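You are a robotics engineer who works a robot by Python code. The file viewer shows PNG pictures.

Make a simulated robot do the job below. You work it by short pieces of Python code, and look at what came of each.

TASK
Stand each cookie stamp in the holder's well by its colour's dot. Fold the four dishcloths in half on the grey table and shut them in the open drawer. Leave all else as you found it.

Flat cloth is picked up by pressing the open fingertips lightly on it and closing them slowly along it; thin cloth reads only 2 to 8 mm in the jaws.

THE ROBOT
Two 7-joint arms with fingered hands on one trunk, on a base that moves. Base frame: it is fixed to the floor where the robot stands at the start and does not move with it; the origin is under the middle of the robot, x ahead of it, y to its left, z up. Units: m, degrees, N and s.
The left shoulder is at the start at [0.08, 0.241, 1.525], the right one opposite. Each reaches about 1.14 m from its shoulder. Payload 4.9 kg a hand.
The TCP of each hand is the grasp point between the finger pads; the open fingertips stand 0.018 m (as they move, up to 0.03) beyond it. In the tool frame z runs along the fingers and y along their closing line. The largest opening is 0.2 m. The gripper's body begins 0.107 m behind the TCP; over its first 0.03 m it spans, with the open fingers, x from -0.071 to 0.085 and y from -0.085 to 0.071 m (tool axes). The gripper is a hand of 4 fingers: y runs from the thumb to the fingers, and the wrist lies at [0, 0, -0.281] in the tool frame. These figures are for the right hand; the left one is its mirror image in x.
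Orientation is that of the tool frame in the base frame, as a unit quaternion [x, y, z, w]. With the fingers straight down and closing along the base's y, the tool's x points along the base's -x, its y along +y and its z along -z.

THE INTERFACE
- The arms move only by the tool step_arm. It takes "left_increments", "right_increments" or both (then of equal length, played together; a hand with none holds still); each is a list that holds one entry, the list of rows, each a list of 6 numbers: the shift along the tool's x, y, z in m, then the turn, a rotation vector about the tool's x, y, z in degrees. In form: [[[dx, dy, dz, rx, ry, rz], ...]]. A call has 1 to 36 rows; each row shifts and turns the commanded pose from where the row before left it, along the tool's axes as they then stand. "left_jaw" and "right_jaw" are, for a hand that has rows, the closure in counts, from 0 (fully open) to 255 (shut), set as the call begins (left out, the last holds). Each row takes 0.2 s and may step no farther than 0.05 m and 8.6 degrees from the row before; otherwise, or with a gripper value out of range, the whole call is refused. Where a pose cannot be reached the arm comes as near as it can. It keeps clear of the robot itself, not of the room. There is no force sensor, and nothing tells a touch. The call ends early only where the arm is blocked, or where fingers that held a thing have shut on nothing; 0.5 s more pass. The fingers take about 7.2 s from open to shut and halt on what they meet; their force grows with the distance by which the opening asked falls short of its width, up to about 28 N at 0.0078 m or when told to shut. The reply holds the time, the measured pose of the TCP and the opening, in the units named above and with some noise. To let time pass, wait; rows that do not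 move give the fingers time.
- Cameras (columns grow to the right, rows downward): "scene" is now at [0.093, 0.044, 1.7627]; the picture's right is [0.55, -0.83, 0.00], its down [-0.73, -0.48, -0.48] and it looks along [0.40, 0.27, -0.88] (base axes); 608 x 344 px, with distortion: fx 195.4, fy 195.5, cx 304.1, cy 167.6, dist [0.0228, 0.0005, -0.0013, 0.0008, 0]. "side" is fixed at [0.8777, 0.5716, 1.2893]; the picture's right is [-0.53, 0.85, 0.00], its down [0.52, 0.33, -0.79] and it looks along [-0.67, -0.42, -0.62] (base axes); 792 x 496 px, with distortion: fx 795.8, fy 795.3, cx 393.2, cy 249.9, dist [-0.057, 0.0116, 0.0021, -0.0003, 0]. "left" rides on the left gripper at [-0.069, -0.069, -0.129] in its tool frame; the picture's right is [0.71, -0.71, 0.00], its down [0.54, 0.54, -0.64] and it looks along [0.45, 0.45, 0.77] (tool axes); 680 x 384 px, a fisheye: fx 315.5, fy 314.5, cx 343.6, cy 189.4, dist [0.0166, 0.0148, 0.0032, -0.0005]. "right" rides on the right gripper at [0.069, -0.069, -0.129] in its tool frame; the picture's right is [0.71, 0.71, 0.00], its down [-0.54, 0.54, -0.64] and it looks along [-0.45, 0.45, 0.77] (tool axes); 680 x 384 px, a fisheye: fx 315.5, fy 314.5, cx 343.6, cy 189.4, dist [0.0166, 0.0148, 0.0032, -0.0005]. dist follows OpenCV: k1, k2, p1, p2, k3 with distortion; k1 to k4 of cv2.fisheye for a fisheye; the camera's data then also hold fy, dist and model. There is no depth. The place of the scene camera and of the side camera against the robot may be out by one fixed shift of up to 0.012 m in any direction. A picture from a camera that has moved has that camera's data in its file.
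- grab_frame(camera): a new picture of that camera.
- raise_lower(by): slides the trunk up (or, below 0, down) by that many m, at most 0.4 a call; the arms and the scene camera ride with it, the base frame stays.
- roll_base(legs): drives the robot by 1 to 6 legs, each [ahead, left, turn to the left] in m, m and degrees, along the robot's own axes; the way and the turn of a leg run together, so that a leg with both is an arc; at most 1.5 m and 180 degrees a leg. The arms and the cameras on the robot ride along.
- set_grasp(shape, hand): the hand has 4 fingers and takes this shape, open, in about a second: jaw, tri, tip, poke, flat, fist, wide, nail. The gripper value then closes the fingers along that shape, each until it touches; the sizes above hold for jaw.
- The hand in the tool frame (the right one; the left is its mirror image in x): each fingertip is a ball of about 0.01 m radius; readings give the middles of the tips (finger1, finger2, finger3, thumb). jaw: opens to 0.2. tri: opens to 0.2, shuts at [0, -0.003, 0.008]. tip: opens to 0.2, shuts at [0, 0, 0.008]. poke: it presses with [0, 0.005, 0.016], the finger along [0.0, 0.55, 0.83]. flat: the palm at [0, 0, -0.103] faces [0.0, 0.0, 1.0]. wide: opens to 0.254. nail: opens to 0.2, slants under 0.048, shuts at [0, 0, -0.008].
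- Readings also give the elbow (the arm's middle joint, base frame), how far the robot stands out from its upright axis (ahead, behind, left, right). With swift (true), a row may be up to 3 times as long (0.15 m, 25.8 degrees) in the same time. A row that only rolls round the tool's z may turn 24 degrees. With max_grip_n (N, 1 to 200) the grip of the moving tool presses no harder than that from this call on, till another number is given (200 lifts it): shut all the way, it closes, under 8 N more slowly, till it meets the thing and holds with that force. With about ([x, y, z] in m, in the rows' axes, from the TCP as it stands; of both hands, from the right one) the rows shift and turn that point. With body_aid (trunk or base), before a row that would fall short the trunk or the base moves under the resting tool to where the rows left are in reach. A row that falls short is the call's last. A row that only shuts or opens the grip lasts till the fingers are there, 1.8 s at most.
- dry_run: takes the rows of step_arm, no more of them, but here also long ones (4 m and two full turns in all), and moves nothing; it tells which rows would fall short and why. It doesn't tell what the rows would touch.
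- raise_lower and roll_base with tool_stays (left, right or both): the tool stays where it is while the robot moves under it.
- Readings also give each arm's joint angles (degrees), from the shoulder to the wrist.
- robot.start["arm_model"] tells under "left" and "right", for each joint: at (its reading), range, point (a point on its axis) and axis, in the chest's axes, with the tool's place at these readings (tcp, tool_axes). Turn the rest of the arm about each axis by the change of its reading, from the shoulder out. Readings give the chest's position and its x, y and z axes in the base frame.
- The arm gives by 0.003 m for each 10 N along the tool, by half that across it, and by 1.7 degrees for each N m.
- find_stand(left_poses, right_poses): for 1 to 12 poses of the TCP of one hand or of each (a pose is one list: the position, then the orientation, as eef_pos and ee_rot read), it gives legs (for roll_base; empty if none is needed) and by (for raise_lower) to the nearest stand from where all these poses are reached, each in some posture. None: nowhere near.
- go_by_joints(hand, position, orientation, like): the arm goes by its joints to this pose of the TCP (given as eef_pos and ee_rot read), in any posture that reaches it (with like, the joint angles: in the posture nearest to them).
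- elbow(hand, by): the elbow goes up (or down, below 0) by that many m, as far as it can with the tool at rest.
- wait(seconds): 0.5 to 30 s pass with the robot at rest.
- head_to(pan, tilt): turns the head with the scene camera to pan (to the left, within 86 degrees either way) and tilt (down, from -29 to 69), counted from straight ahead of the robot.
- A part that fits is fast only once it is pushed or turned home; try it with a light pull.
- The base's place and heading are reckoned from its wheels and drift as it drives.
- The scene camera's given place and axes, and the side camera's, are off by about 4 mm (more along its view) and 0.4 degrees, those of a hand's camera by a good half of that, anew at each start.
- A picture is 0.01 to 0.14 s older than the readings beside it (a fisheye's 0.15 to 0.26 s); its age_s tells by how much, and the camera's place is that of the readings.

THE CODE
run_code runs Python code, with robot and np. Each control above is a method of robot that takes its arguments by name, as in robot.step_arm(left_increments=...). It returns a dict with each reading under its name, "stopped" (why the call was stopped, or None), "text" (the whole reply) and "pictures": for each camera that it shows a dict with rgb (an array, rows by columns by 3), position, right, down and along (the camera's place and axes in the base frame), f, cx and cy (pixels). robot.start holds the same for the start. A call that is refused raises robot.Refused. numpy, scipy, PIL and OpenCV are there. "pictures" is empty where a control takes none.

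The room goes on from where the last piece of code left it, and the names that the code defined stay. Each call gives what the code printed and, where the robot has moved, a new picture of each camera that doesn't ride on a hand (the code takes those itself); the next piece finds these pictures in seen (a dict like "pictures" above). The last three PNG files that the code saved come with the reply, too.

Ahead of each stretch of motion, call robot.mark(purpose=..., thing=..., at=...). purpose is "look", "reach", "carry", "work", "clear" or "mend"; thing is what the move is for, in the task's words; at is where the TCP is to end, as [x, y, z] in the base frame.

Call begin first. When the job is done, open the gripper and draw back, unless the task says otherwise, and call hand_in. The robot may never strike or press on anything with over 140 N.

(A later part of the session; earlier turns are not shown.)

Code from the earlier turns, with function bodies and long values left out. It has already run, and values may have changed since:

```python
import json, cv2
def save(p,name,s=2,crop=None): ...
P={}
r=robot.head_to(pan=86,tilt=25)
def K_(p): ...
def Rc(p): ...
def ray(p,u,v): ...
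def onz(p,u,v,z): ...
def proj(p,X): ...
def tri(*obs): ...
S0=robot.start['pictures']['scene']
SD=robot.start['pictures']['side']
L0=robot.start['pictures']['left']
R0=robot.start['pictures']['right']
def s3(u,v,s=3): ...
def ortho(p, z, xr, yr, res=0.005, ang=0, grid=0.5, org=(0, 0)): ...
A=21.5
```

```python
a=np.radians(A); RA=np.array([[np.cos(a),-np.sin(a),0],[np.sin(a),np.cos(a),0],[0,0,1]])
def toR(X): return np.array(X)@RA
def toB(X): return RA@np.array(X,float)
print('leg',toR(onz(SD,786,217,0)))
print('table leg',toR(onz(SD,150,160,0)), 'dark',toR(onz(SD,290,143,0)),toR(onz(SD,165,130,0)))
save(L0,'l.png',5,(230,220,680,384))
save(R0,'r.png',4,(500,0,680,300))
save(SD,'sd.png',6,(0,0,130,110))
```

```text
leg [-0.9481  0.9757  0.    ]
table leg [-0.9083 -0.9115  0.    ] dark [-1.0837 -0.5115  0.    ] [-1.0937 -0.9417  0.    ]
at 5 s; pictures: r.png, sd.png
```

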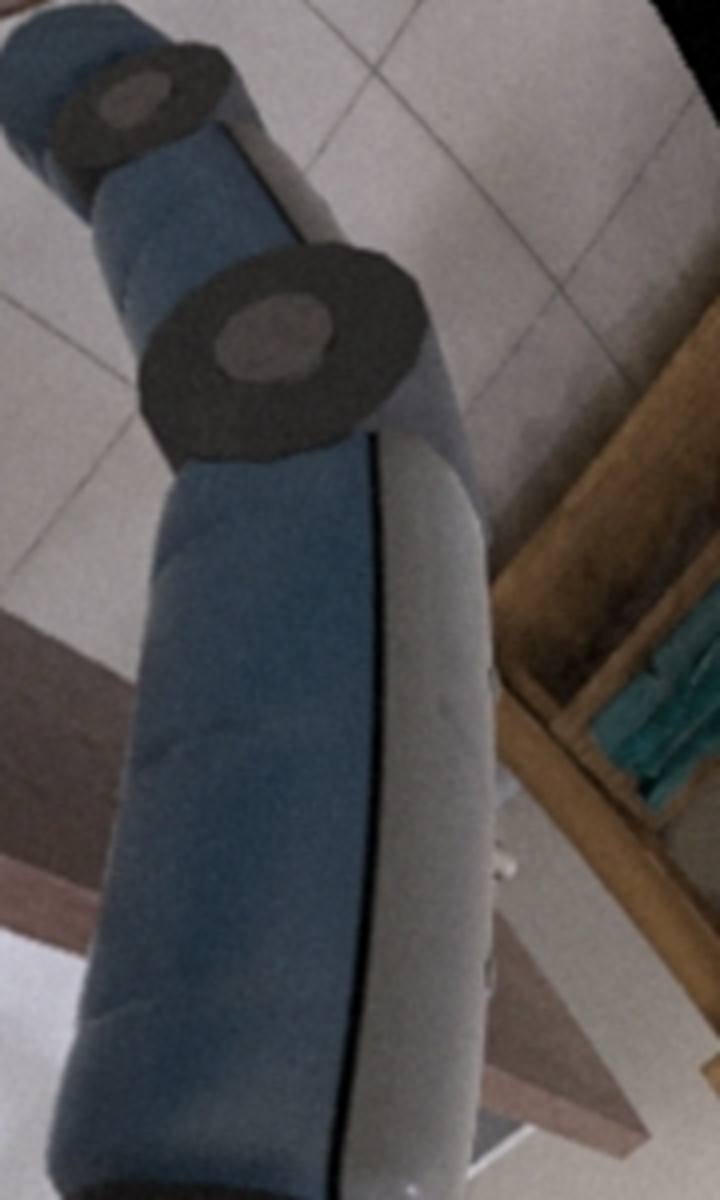

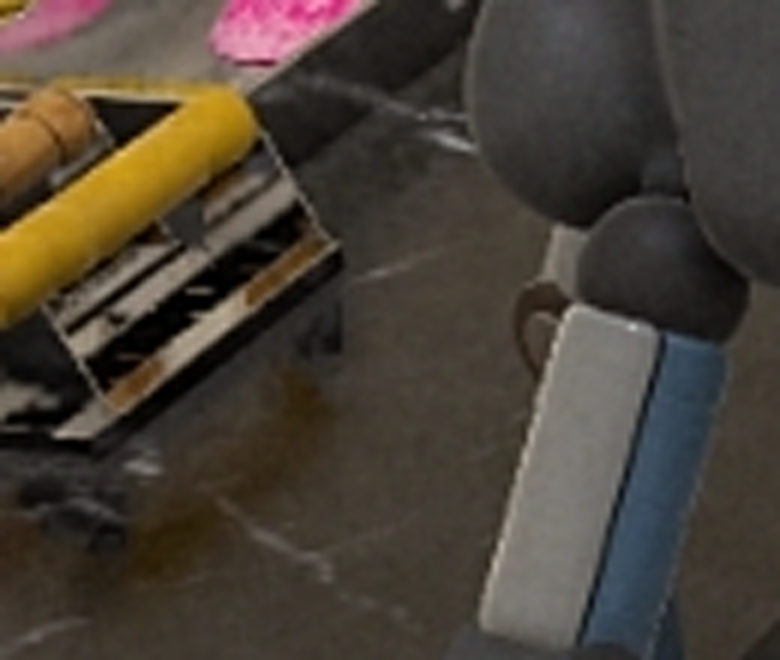

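```python
ST={}
def upd(r):
    for k,v in r.items():
        if k not in('pictures','text'): ST[k]=v
    if r.get('stopped'): print('STOPPED:',r['stopped'])
    return r
def brief():
    for h in('left','right'):
        print(h,ST[h+'_eef_pos'],'room',toR(ST[h+'_eef_pos']).round(3),ST[h+'_ee_rot'],'w',ST[h+'_gripper_width'],ST[h+'_shape'],'q',ST[h+'_joint angles'],'elb',ST[h+'_elbow'])
    b=ST['robot x, y, heading']; print('base',b,'room',toR([b[0],b[1],0])[:2].round(3),round(b[2]-A,1),'chest',ST['chest position'],'t',ST['time_s'],'out',ST['stands out'])
upd(r)
def leg_to(xr,yr,hr,frm=None):
    b=frm if frm is not None else ST['robot x, y, heading']; t=toB([xr,yr,0])[:2]; h0=np.radians(b[2]); dth=(hr+A-b[2]+180)%360-180
    d=t-np.array(b[:2]); d=np.array([np.cos(h0)*d[0]+np.sin(h0)*d[1],-np.sin(h0)*d[0]+np.cos(h0)*d[1]])
    th=np.radians(dth)
    if abs(th)>1e-4:
        V=np.array([[np.sin(th),-(1-np.cos(th))],[1-np.cos(th),np.sin(th)]])/th; d=np.linalg.solve(V,d)
    return [float(d[0]),float(d[1]),float(dth)]
def G(c): return robot.grab_frame(camera=c)['pictures'][c]
robot.mark(purpose='look',thing='cookie stamps and holder on the dark table',at=[-0.2,-0.25,0.92])
upd(robot.head_to(pan=0,tilt=50))
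lg=leg_to(-0.3,0.25,-90); print(lg)
r=upd(robot.roll_base(legs=[lg])); brief()
P['c']=G('scene'); save(P['c'],'c.png',3)
```

```text
[-0.40198394143573624, -0.11371540238234014, -68.4]
left [0.2303, -0.0896, 0.9246] room [ 0.181 -0.168  0.925] [0.554, 0.832, 0.0, -0.002] w 0.1999 jaw q [-70.5, -42.2, 71.4, 116.0, 39.9, -97.7, 101.2] elb [0.119, 0.311, 1.184]
right [-0.1906, -0.2374, 0.9152] room [-0.264 -0.151  0.915] [0.555, 0.832, 0.0, -0.002] w 0.1999 jaw q [50.3, -17.8, -76.6, 114.8, -18.4, -109.5, -70.6] elb [-0.472, 0.054, 1.096]
base [-0.3746, 0.1261, -67.5] room [-0.302  0.255] -89.0 chest [-0.3707, 0.1244, 1.5247] t 11.1 out [0.55, 0.3, 0.62, 0.35]
at 11 s; pictures: scene, side, c.png
```

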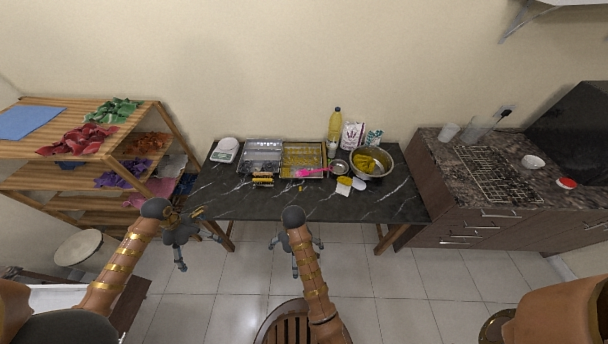

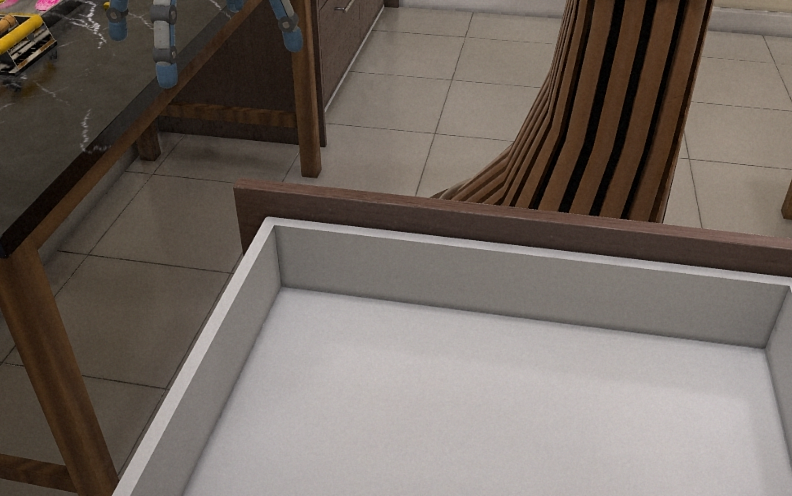

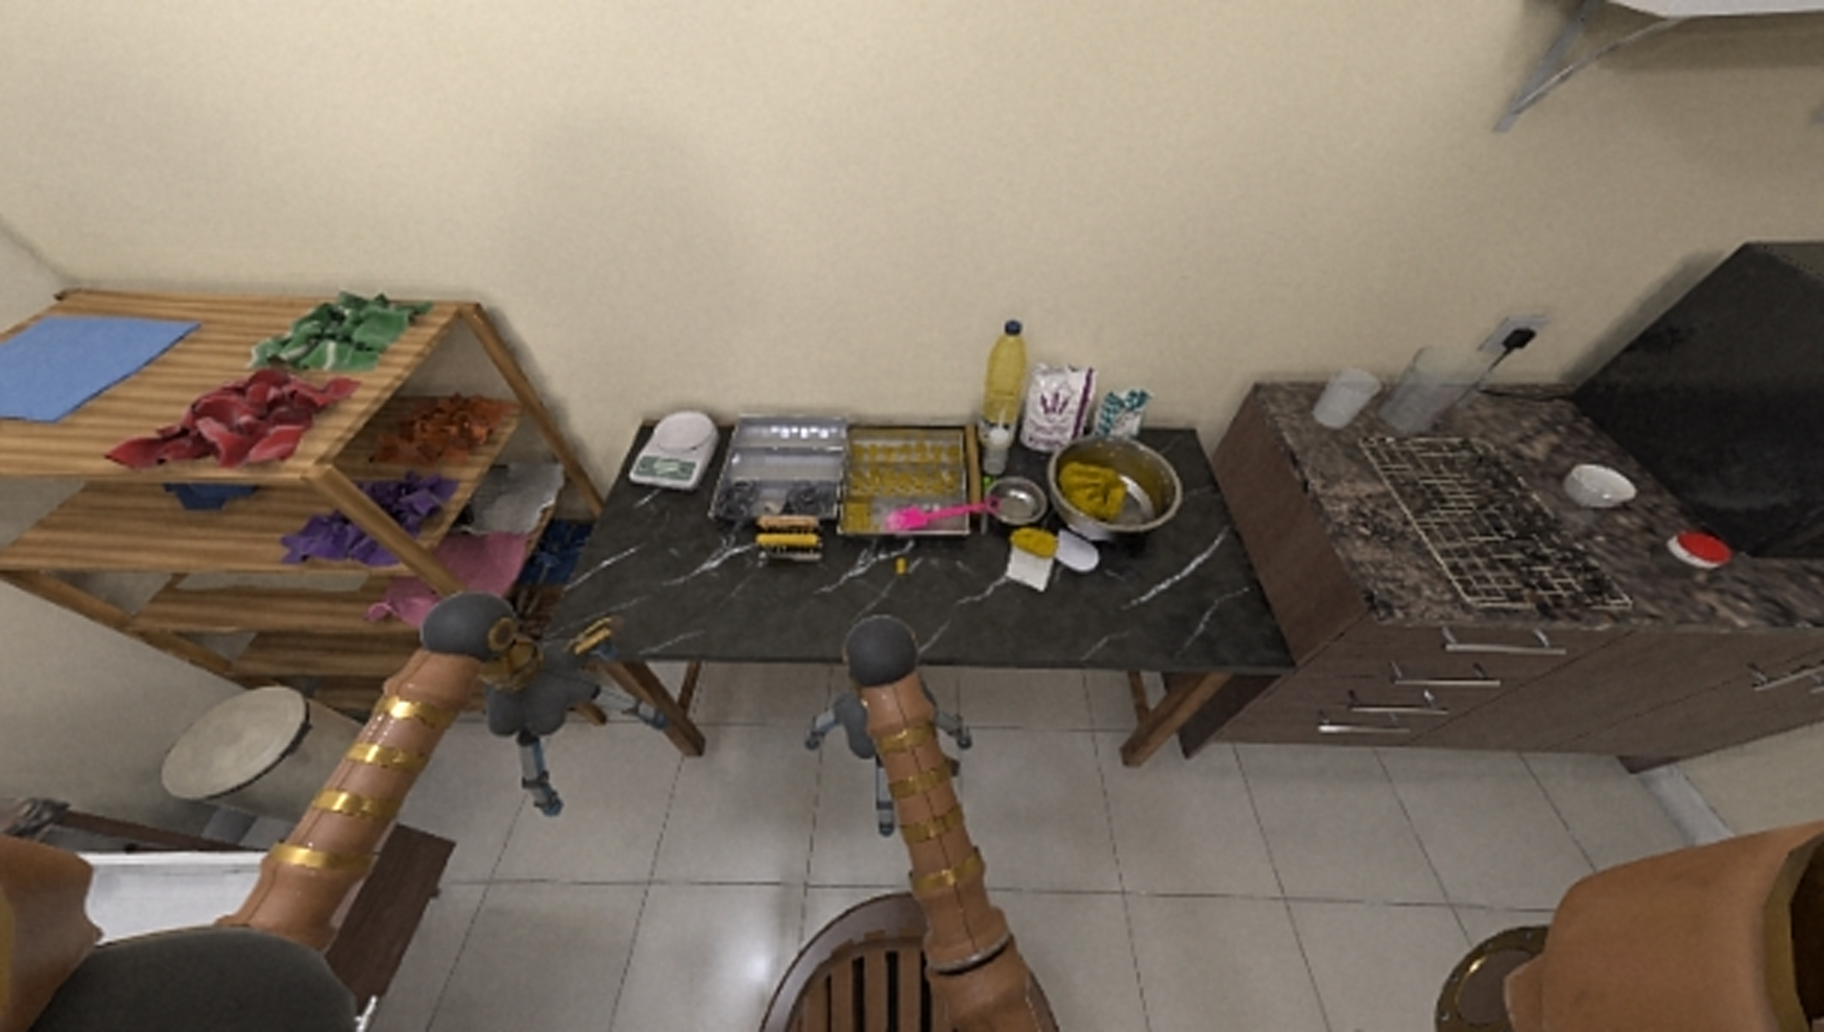

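```python
robot.mark(purpose='look',thing='grey table, cookie stamps',at=[-0.19,-0.237,0.915])
upd(robot.head_to(pan=-86,tilt=30))
P['d']=G('scene'); save(P['d'],'d.png',3)
save(P['c'],'c.png',8,(195,100,410,210))
```

```text
at 13 s; pictures: scene, side, d.png, c.png
```

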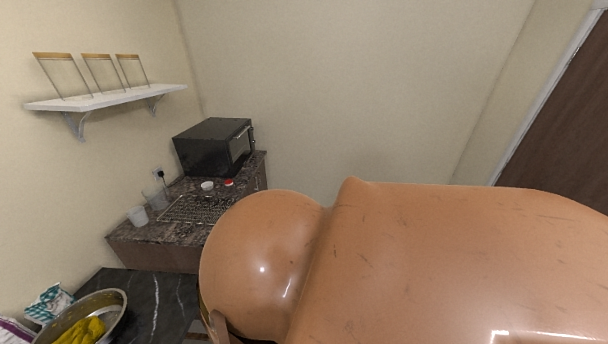

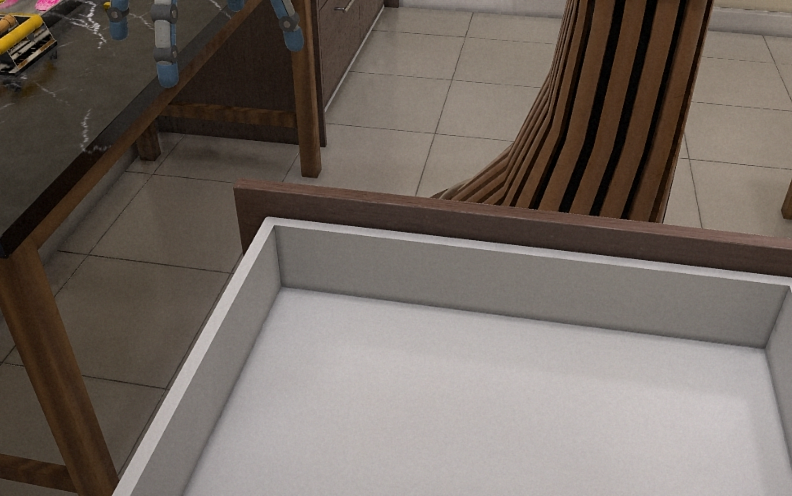

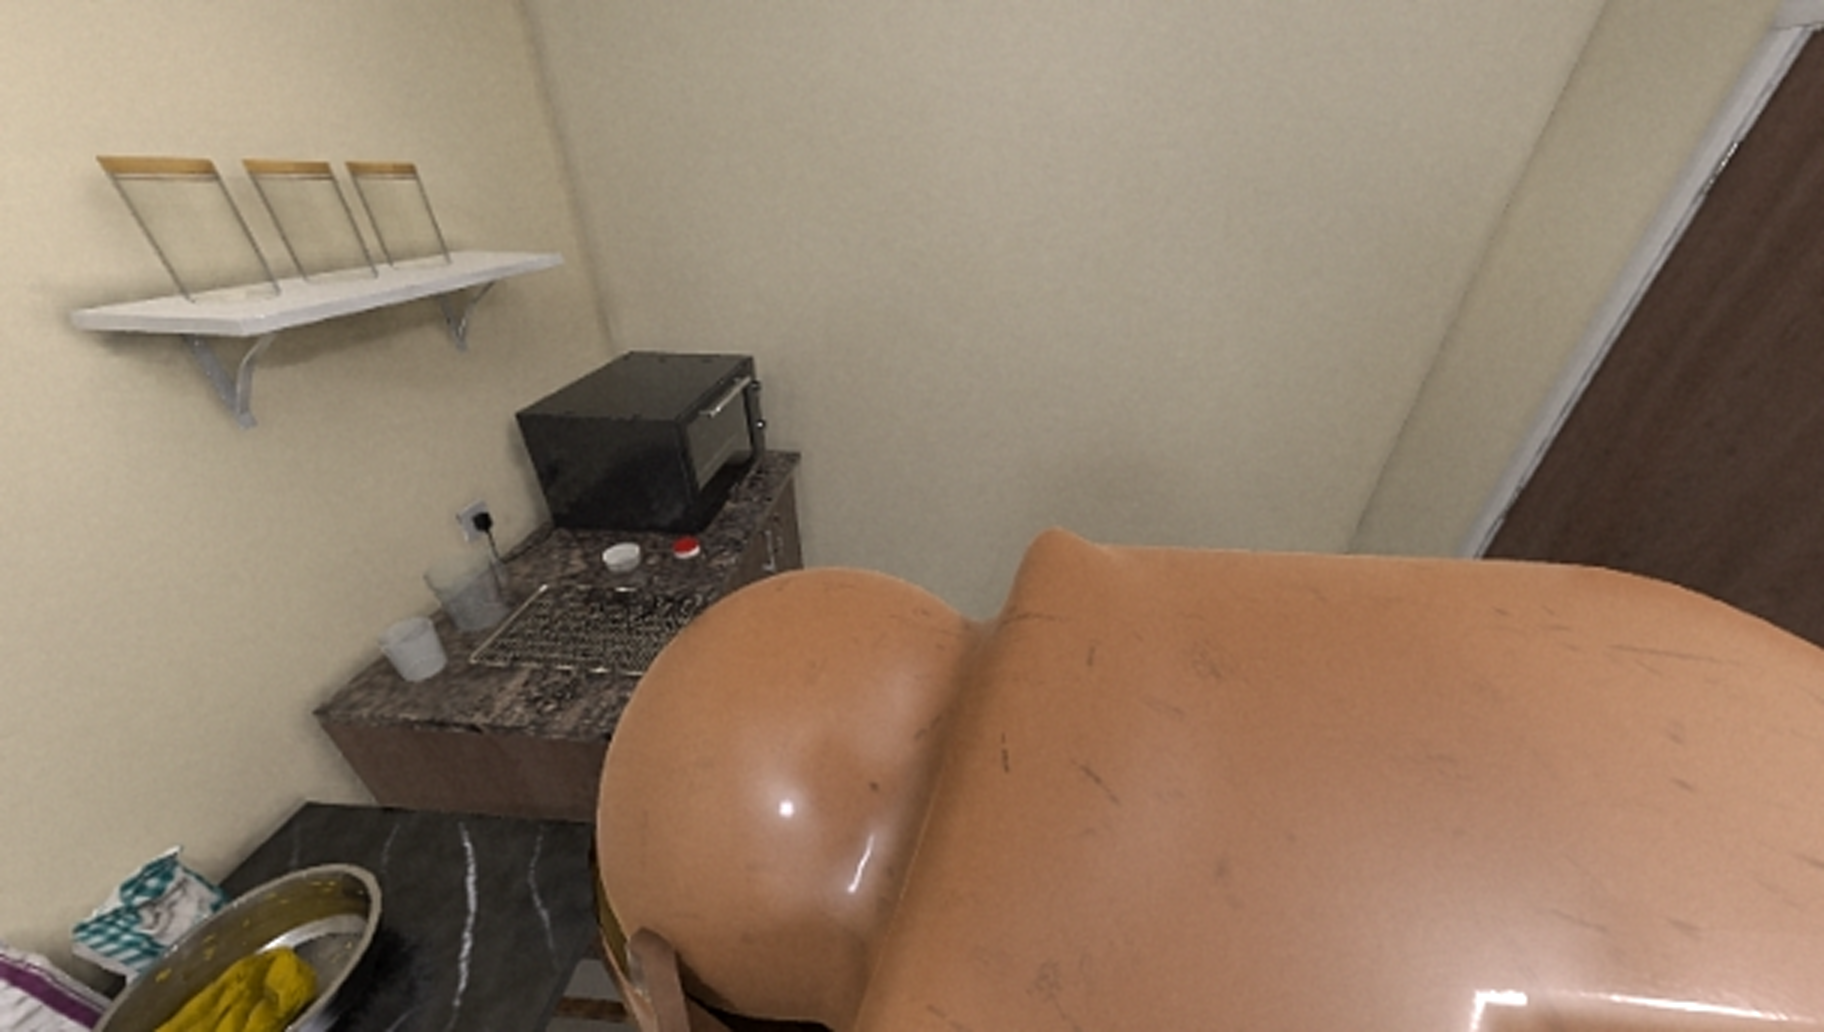

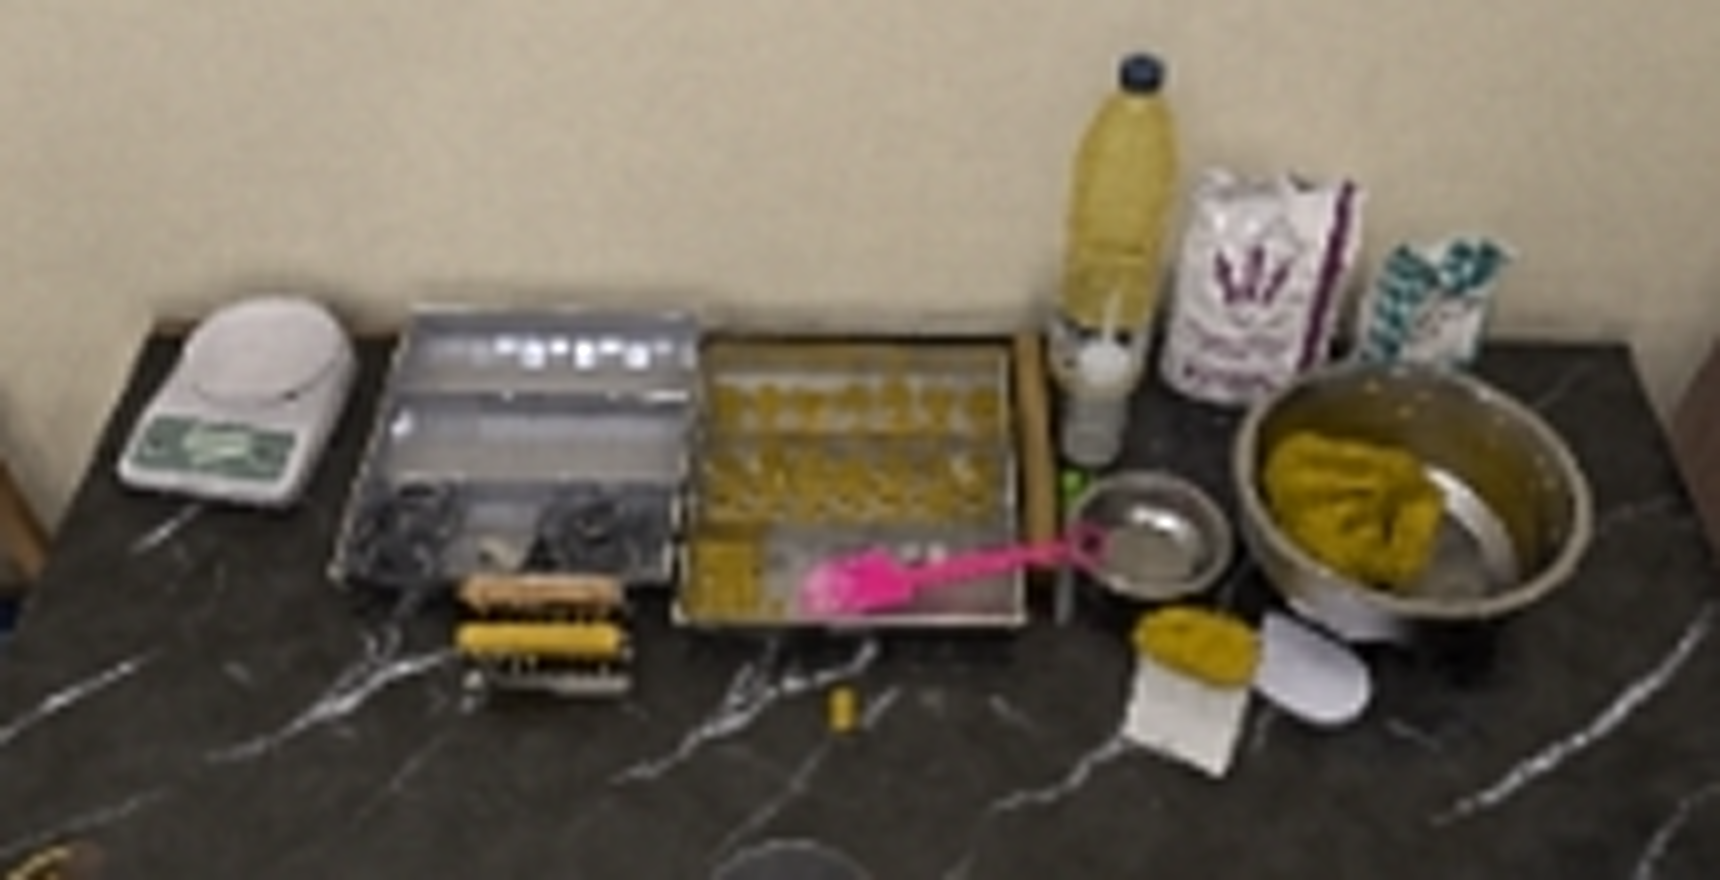

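```python
robot.mark(purpose='look',thing='grey table, cookie stamps',at=[-0.75,0.43,0.915])
upd(robot.head_to(pan=0,tilt=48))
lg=leg_to(-0.35,0.25,115); print(lg)
r=upd(robot.roll_base(legs=[lg])); brief()
P['e']=G('scene'); save(P['e'],'e.png',3)
```

```text
[0.0660703209269873, -0.008473436345482825, -156.0]
left [-1.0592, 0.0627, 0.9254] room [-0.963  0.447  0.925] [0.927, -0.375, 0.001, 0.0] w 0.1999 jaw q [-70.4, -42.2, 71.4, 116.1, 39.9, -97.7, 101.2] elb [-0.8, -0.261, 1.185]
right [-0.7307, 0.3642, 0.9159] room [-0.546  0.607  0.916] [0.927, -0.376, 0.001, -0.001] w 0.1999 jaw q [50.2, -17.9, -76.5, 114.8, -18.4, -109.5, -70.7] elb [-0.358, 0.208, 1.096]
base [-0.4149, 0.1026, 135.8] room [-0.348  0.248] 114.3 chest [-0.4224, 0.1029, 1.5247] t 22.1 out [0.55, 0.3, 0.62, 0.35]
at 22 s; pictures: scene, side, e.png
```

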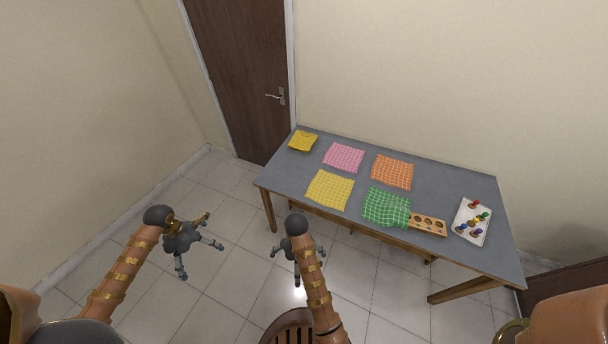

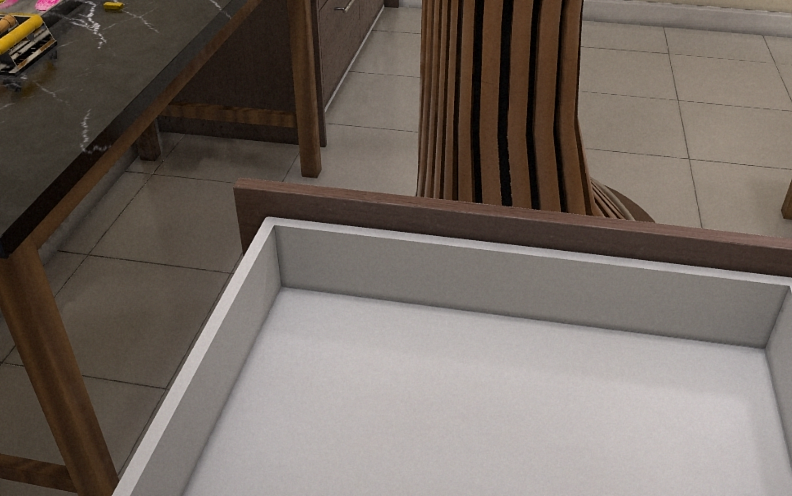

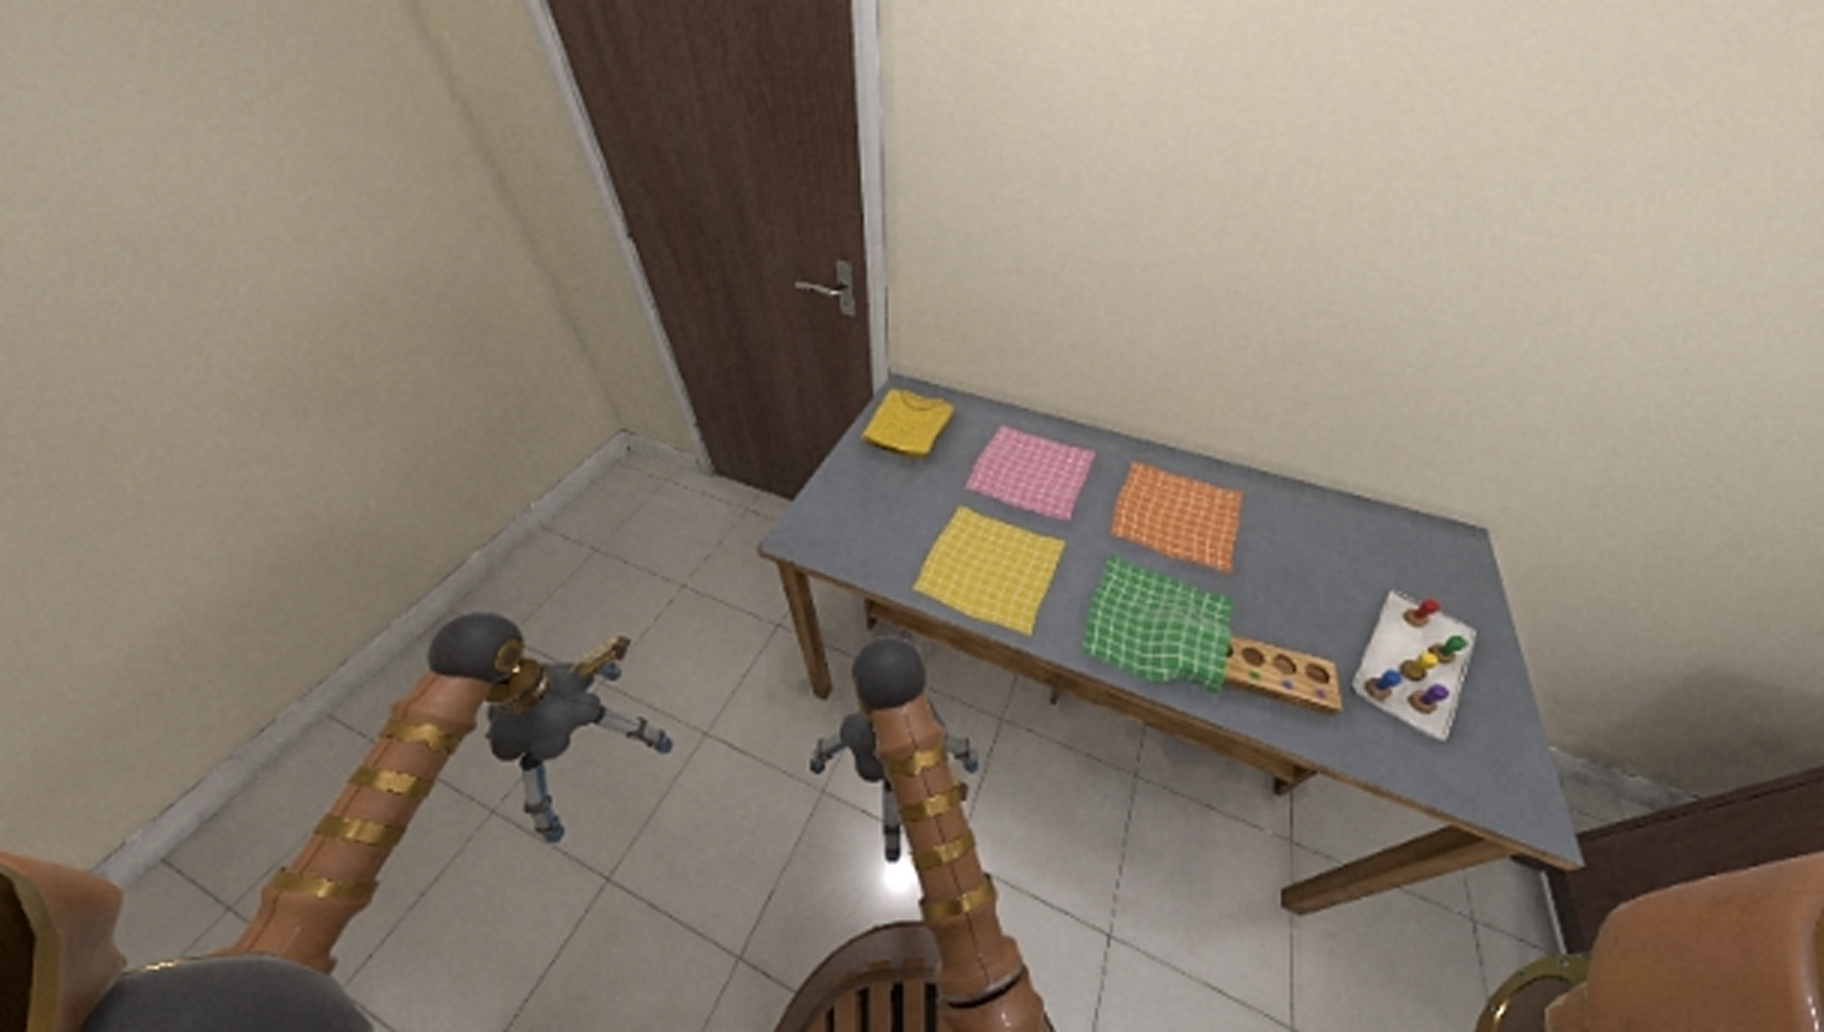

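```python
E=P['e']
print('feet',toR(onz(E,*s3(820,697),0)),toR(onz(E,*s3(1290,912),0)))
for z in (0.72,0.76,0.8,0.85):
    print(z,[toR(onz(E,*s3(*q),z))[:2].round(3) for q in [(762,547),(893,375),(1487,528),(1583,862)]])
print('wall',toR(onz(E,*s3(713,474),0)),toR(onz(E,*s3(625,455),0)))
save(ortho(E,0.76,(0.7,1.8),(-0.7,1.2),0.0012,A+90-0,0.1) if False else ortho(E,0.76,(0.7,1.8),(-0.7,1.2),0.0012,A+90,0.1),'m0.png',1)
save(E,'e.png',8,(290,120,520,260))
```

```text
feet [-0.9894  0.9504  0.    ] [0.3544 0.9587 0.    ]
0.72 [array([-1.053,  0.963]), array([-1.064,  1.677]), array([0.437, 1.7  ]), array([0.446, 0.975])]
0.76 [array([-1.028,  0.94 ]), array([-1.04 ,  1.627]), array([0.406, 1.65 ]), array([0.414, 0.952])]
0.8 [array([-1.004,  0.918]), array([-1.015,  1.577]), array([0.374, 1.599]), array([0.382, 0.929])]
0.85 [array([-0.973,  0.889]), array([-0.984,  1.515]), array([0.334, 1.536]), array([0.342, 0.9  ])]
wall [-1.905   1.6175  0.    ] [-2.325  1.554  0.   ]
at 22 s; pictures: m0.png, e.png
```

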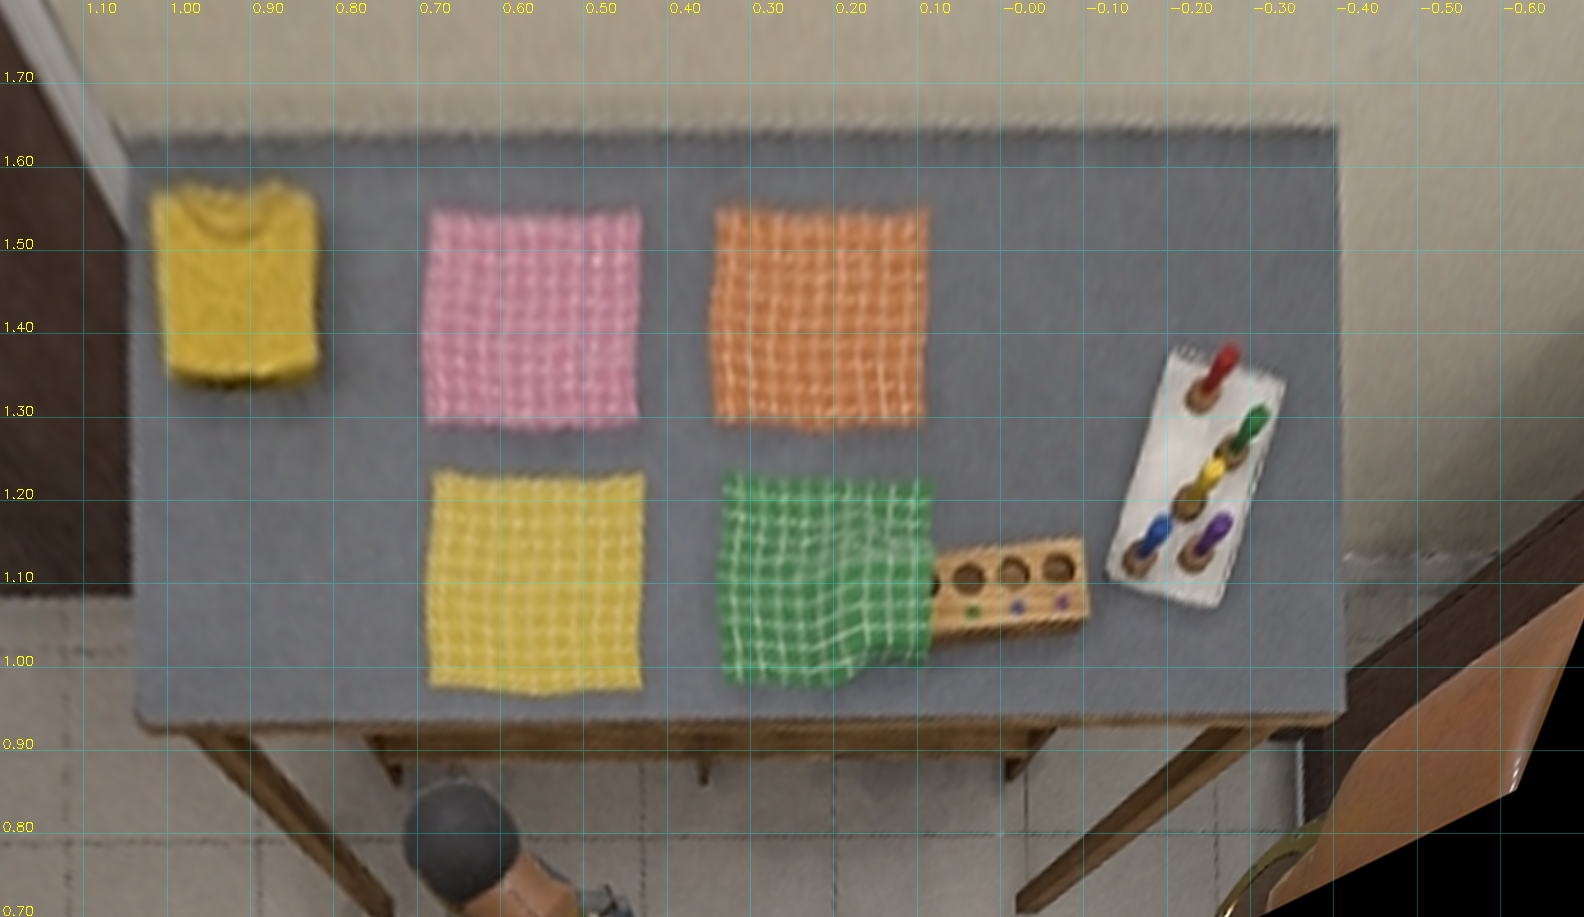

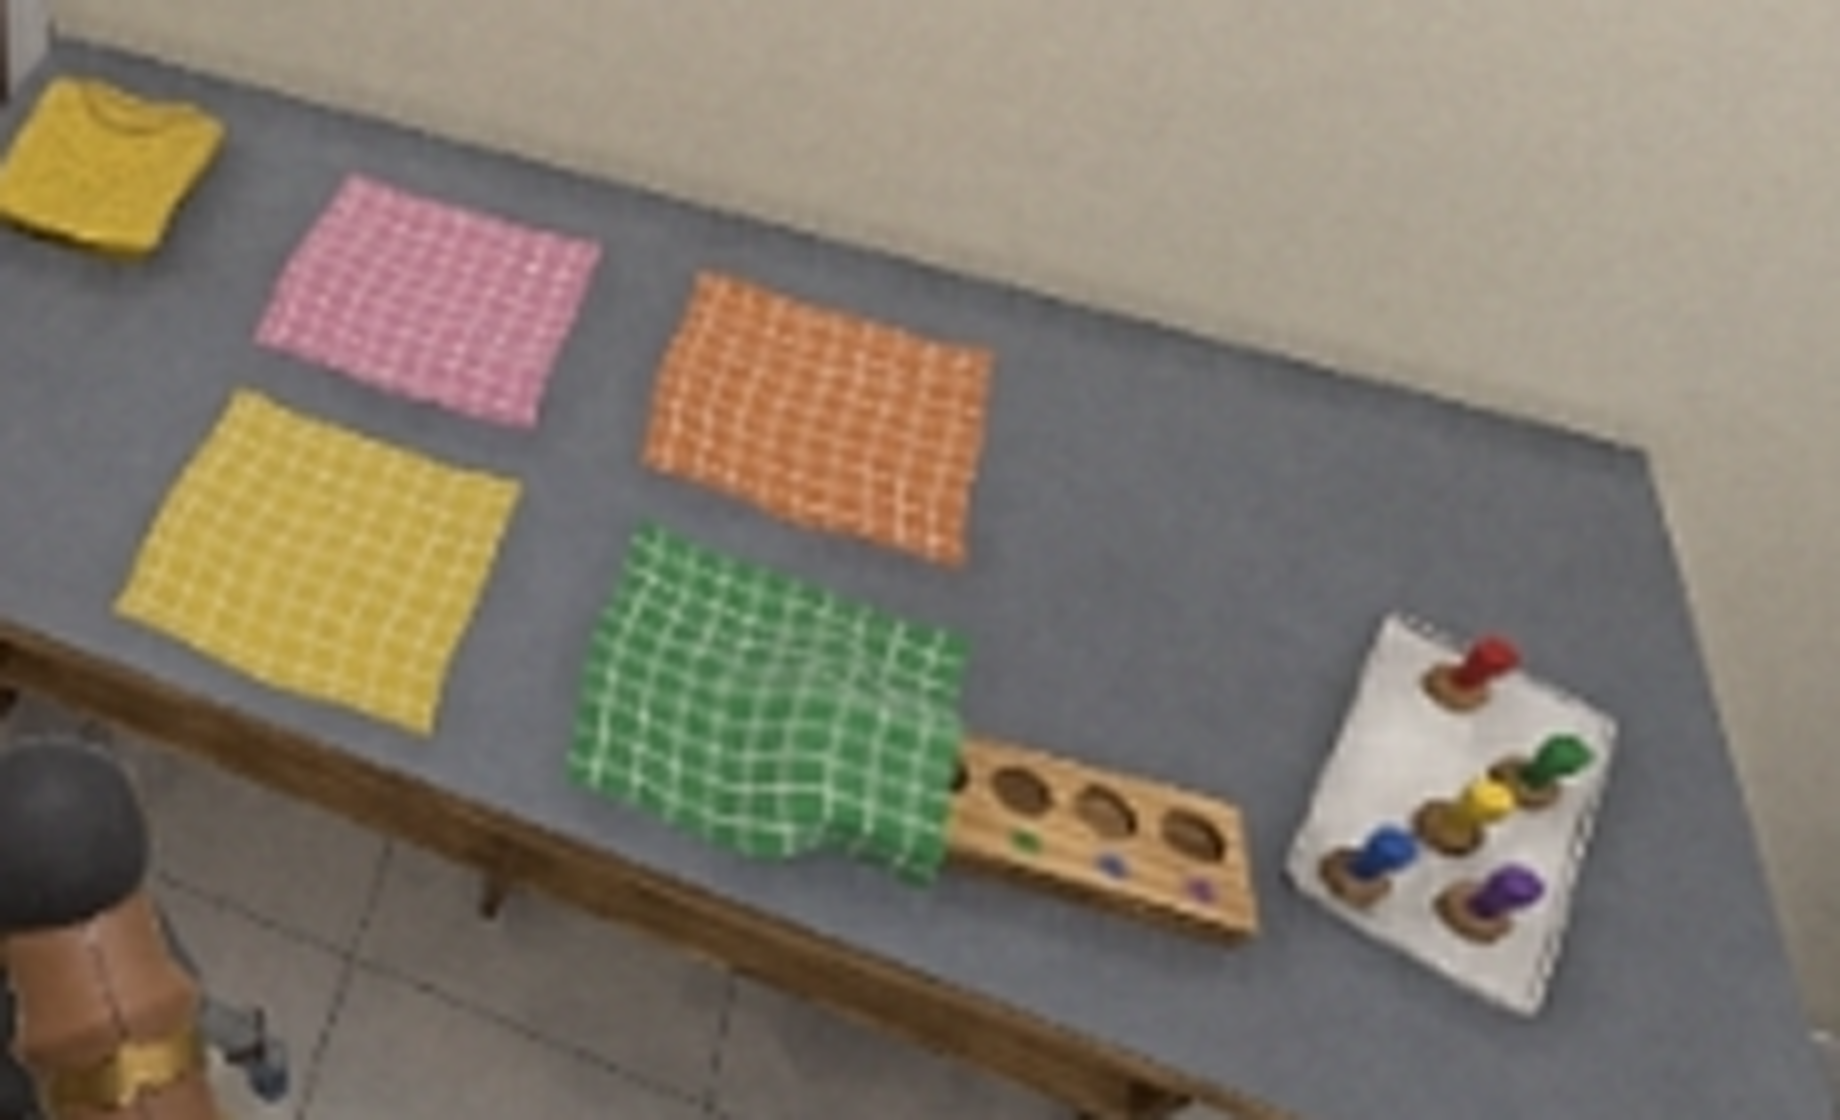

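```python
AT=A+90
def Rz(d): 
    a=np.radians(d); return np.array([[np.cos(a),-np.sin(a),0],[np.sin(a),np.cos(a),0],[0,0,1]])
RT=Rz(AT)
def toT(X): return np.array(X,float)@RT
def frT(X): return np.array(X,float)@RT.T
def legT(x,y,h,frm=None): return leg_to(-y,x,h+90,frm)
def brief():
    for h in('left','right'):
        print(h,'T',toT(ST[h+'_eef_pos']).round(4),'w',ST[h+'_gripper_width'],ST[h+'_shape'],'q',ST[h+'_joint angles'],'elbT',toT(ST[h+'_elbow']).round(2))
    b=ST['robot x, y, heading']; print('base T',toT([b[0],b[1],0])[:2].round(3),round((b[2]-AT+180)%360-180,1),'chest z',ST['chest position'][2],'t',ST['time_s'])
robot.mark(purpose='reach',thing='green dishcloth on the holder',at=list(frT([0.915,0.12,0.915])))
r=upd(robot.roll_base(legs=[legT(0.55,-0.08,25)])); 
upd(robot.head_to(pan=-20,tilt=55)); brief()
P['f']=G('scene'); save(P['f'],'f.png',3)
```

```text
left T [0.7415 0.5338 0.9251] w 0.1999 jaw q [-70.4, -42.2, 71.4, 116.0, 39.9, -97.6, 101.2] elbT [0.35 0.4  1.18]
right T [0.9089 0.1199 0.9157] w 0.1999 jaw q [50.3, -17.9, -76.5, 114.8, -18.4, -109.6, -70.6] elbT [ 0.63 -0.17  1.1 ]
base T [ 0.554 -0.083] 25.4 chest z 1.5247 t 26.5
at 26 s; pictures: scene, side, f.png
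```

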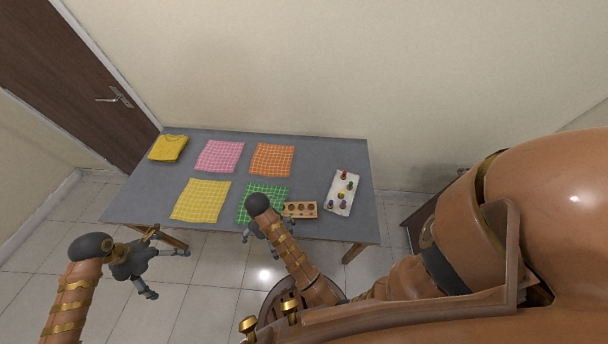

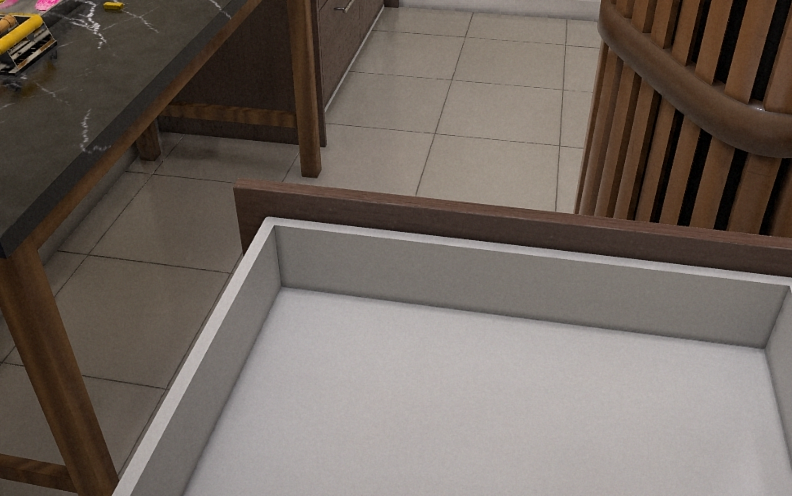

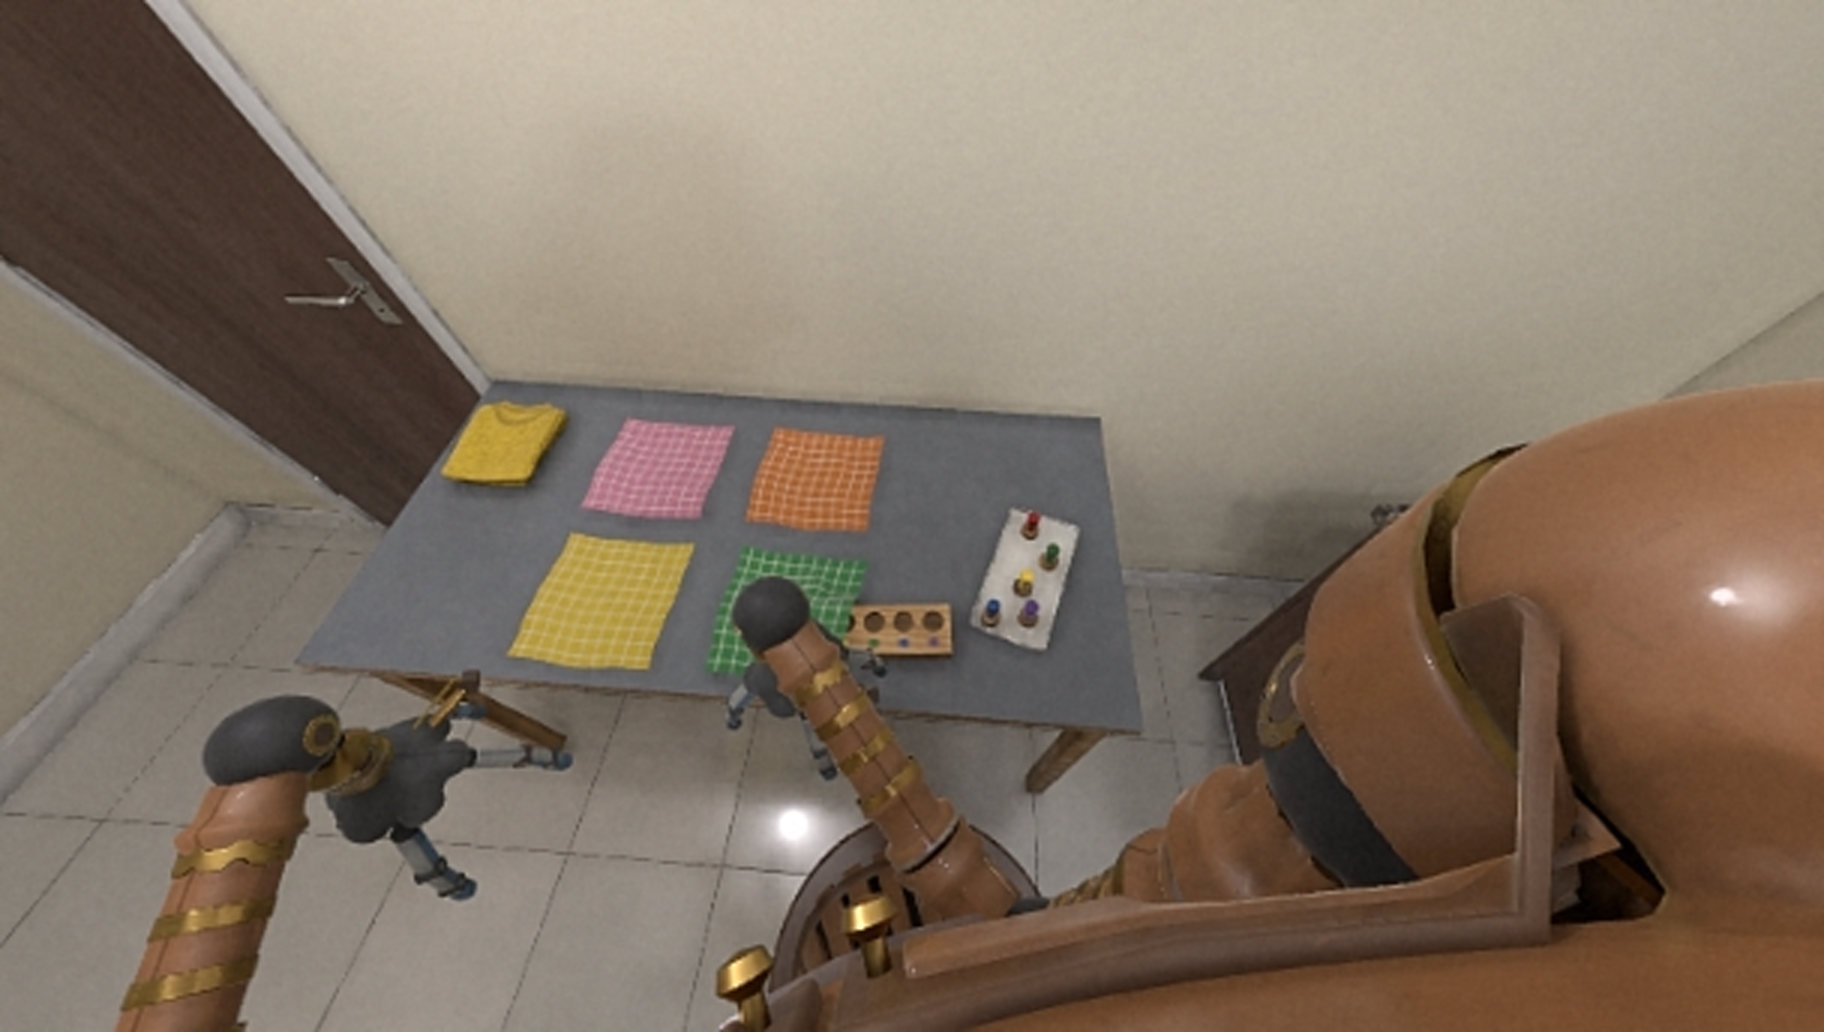

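```python
F=P['f']
prs=[((762,547),(299,662)),((1583,862),(1141,725)),((1487,528),(1101,418)),((916,589),(509,655)),((1031,633),(649,668)),((1065,541),(694,544)),((961,507),(571,534)),((1231,572),(867,531)),((1243,491),(885,438)),((1133,463),(775,428)),((1111,533),(747,520)),((1071,519),(699,518)),((967,487),(583,507))]
for a_,b_ in prs:
    X,e=tri((E,*s3(*a_)),(F,*s3(*b_))); print(toT(X).round(3),e)
P['r1']=G('right'); P['l1']=G('left')
save(P['r1'],'r.png',2); save(P['l1'],'l.png',2)
```

```text
[0.926 1.014 0.781] [np.float64(0.4), np.float64(0.5)]
[ 0.952 -0.41   0.764] [np.float64(0.9), np.float64(0.6)]
[ 1.649 -0.405  0.76 ] [np.float64(0.0), np.float64(0.0)]
[0.966 0.67  0.782] [np.float64(0.1), np.float64(0.1)]
[0.969 0.429 0.774] [np.float64(0.3), np.float64(0.4)]
[1.217 0.428 0.776] [np.float64(0.1), np.float64(0.1)]
[1.21  0.668 0.784] [np.float64(0.1), np.float64(0.1)]
[1.282 0.094 0.771] [np.float64(0.1), np.float64(0.1)]
[1.531 0.088 0.775] [np.float64(0.4), np.float64(0.5)]
[1.534 0.339 0.77 ] [np.float64(0.3), np.float64(0.3)]
[1.286 0.341 0.77 ] [np.float64(0.1), np.float64(0.1)]
[1.27  0.43  0.789] [np.float64(0.3), np.float64(0.3)]
[1.282 0.68  0.774] [np.float64(0.1), np.float64(0.1)]
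at 26 s; pictures: r.png, l.png
```

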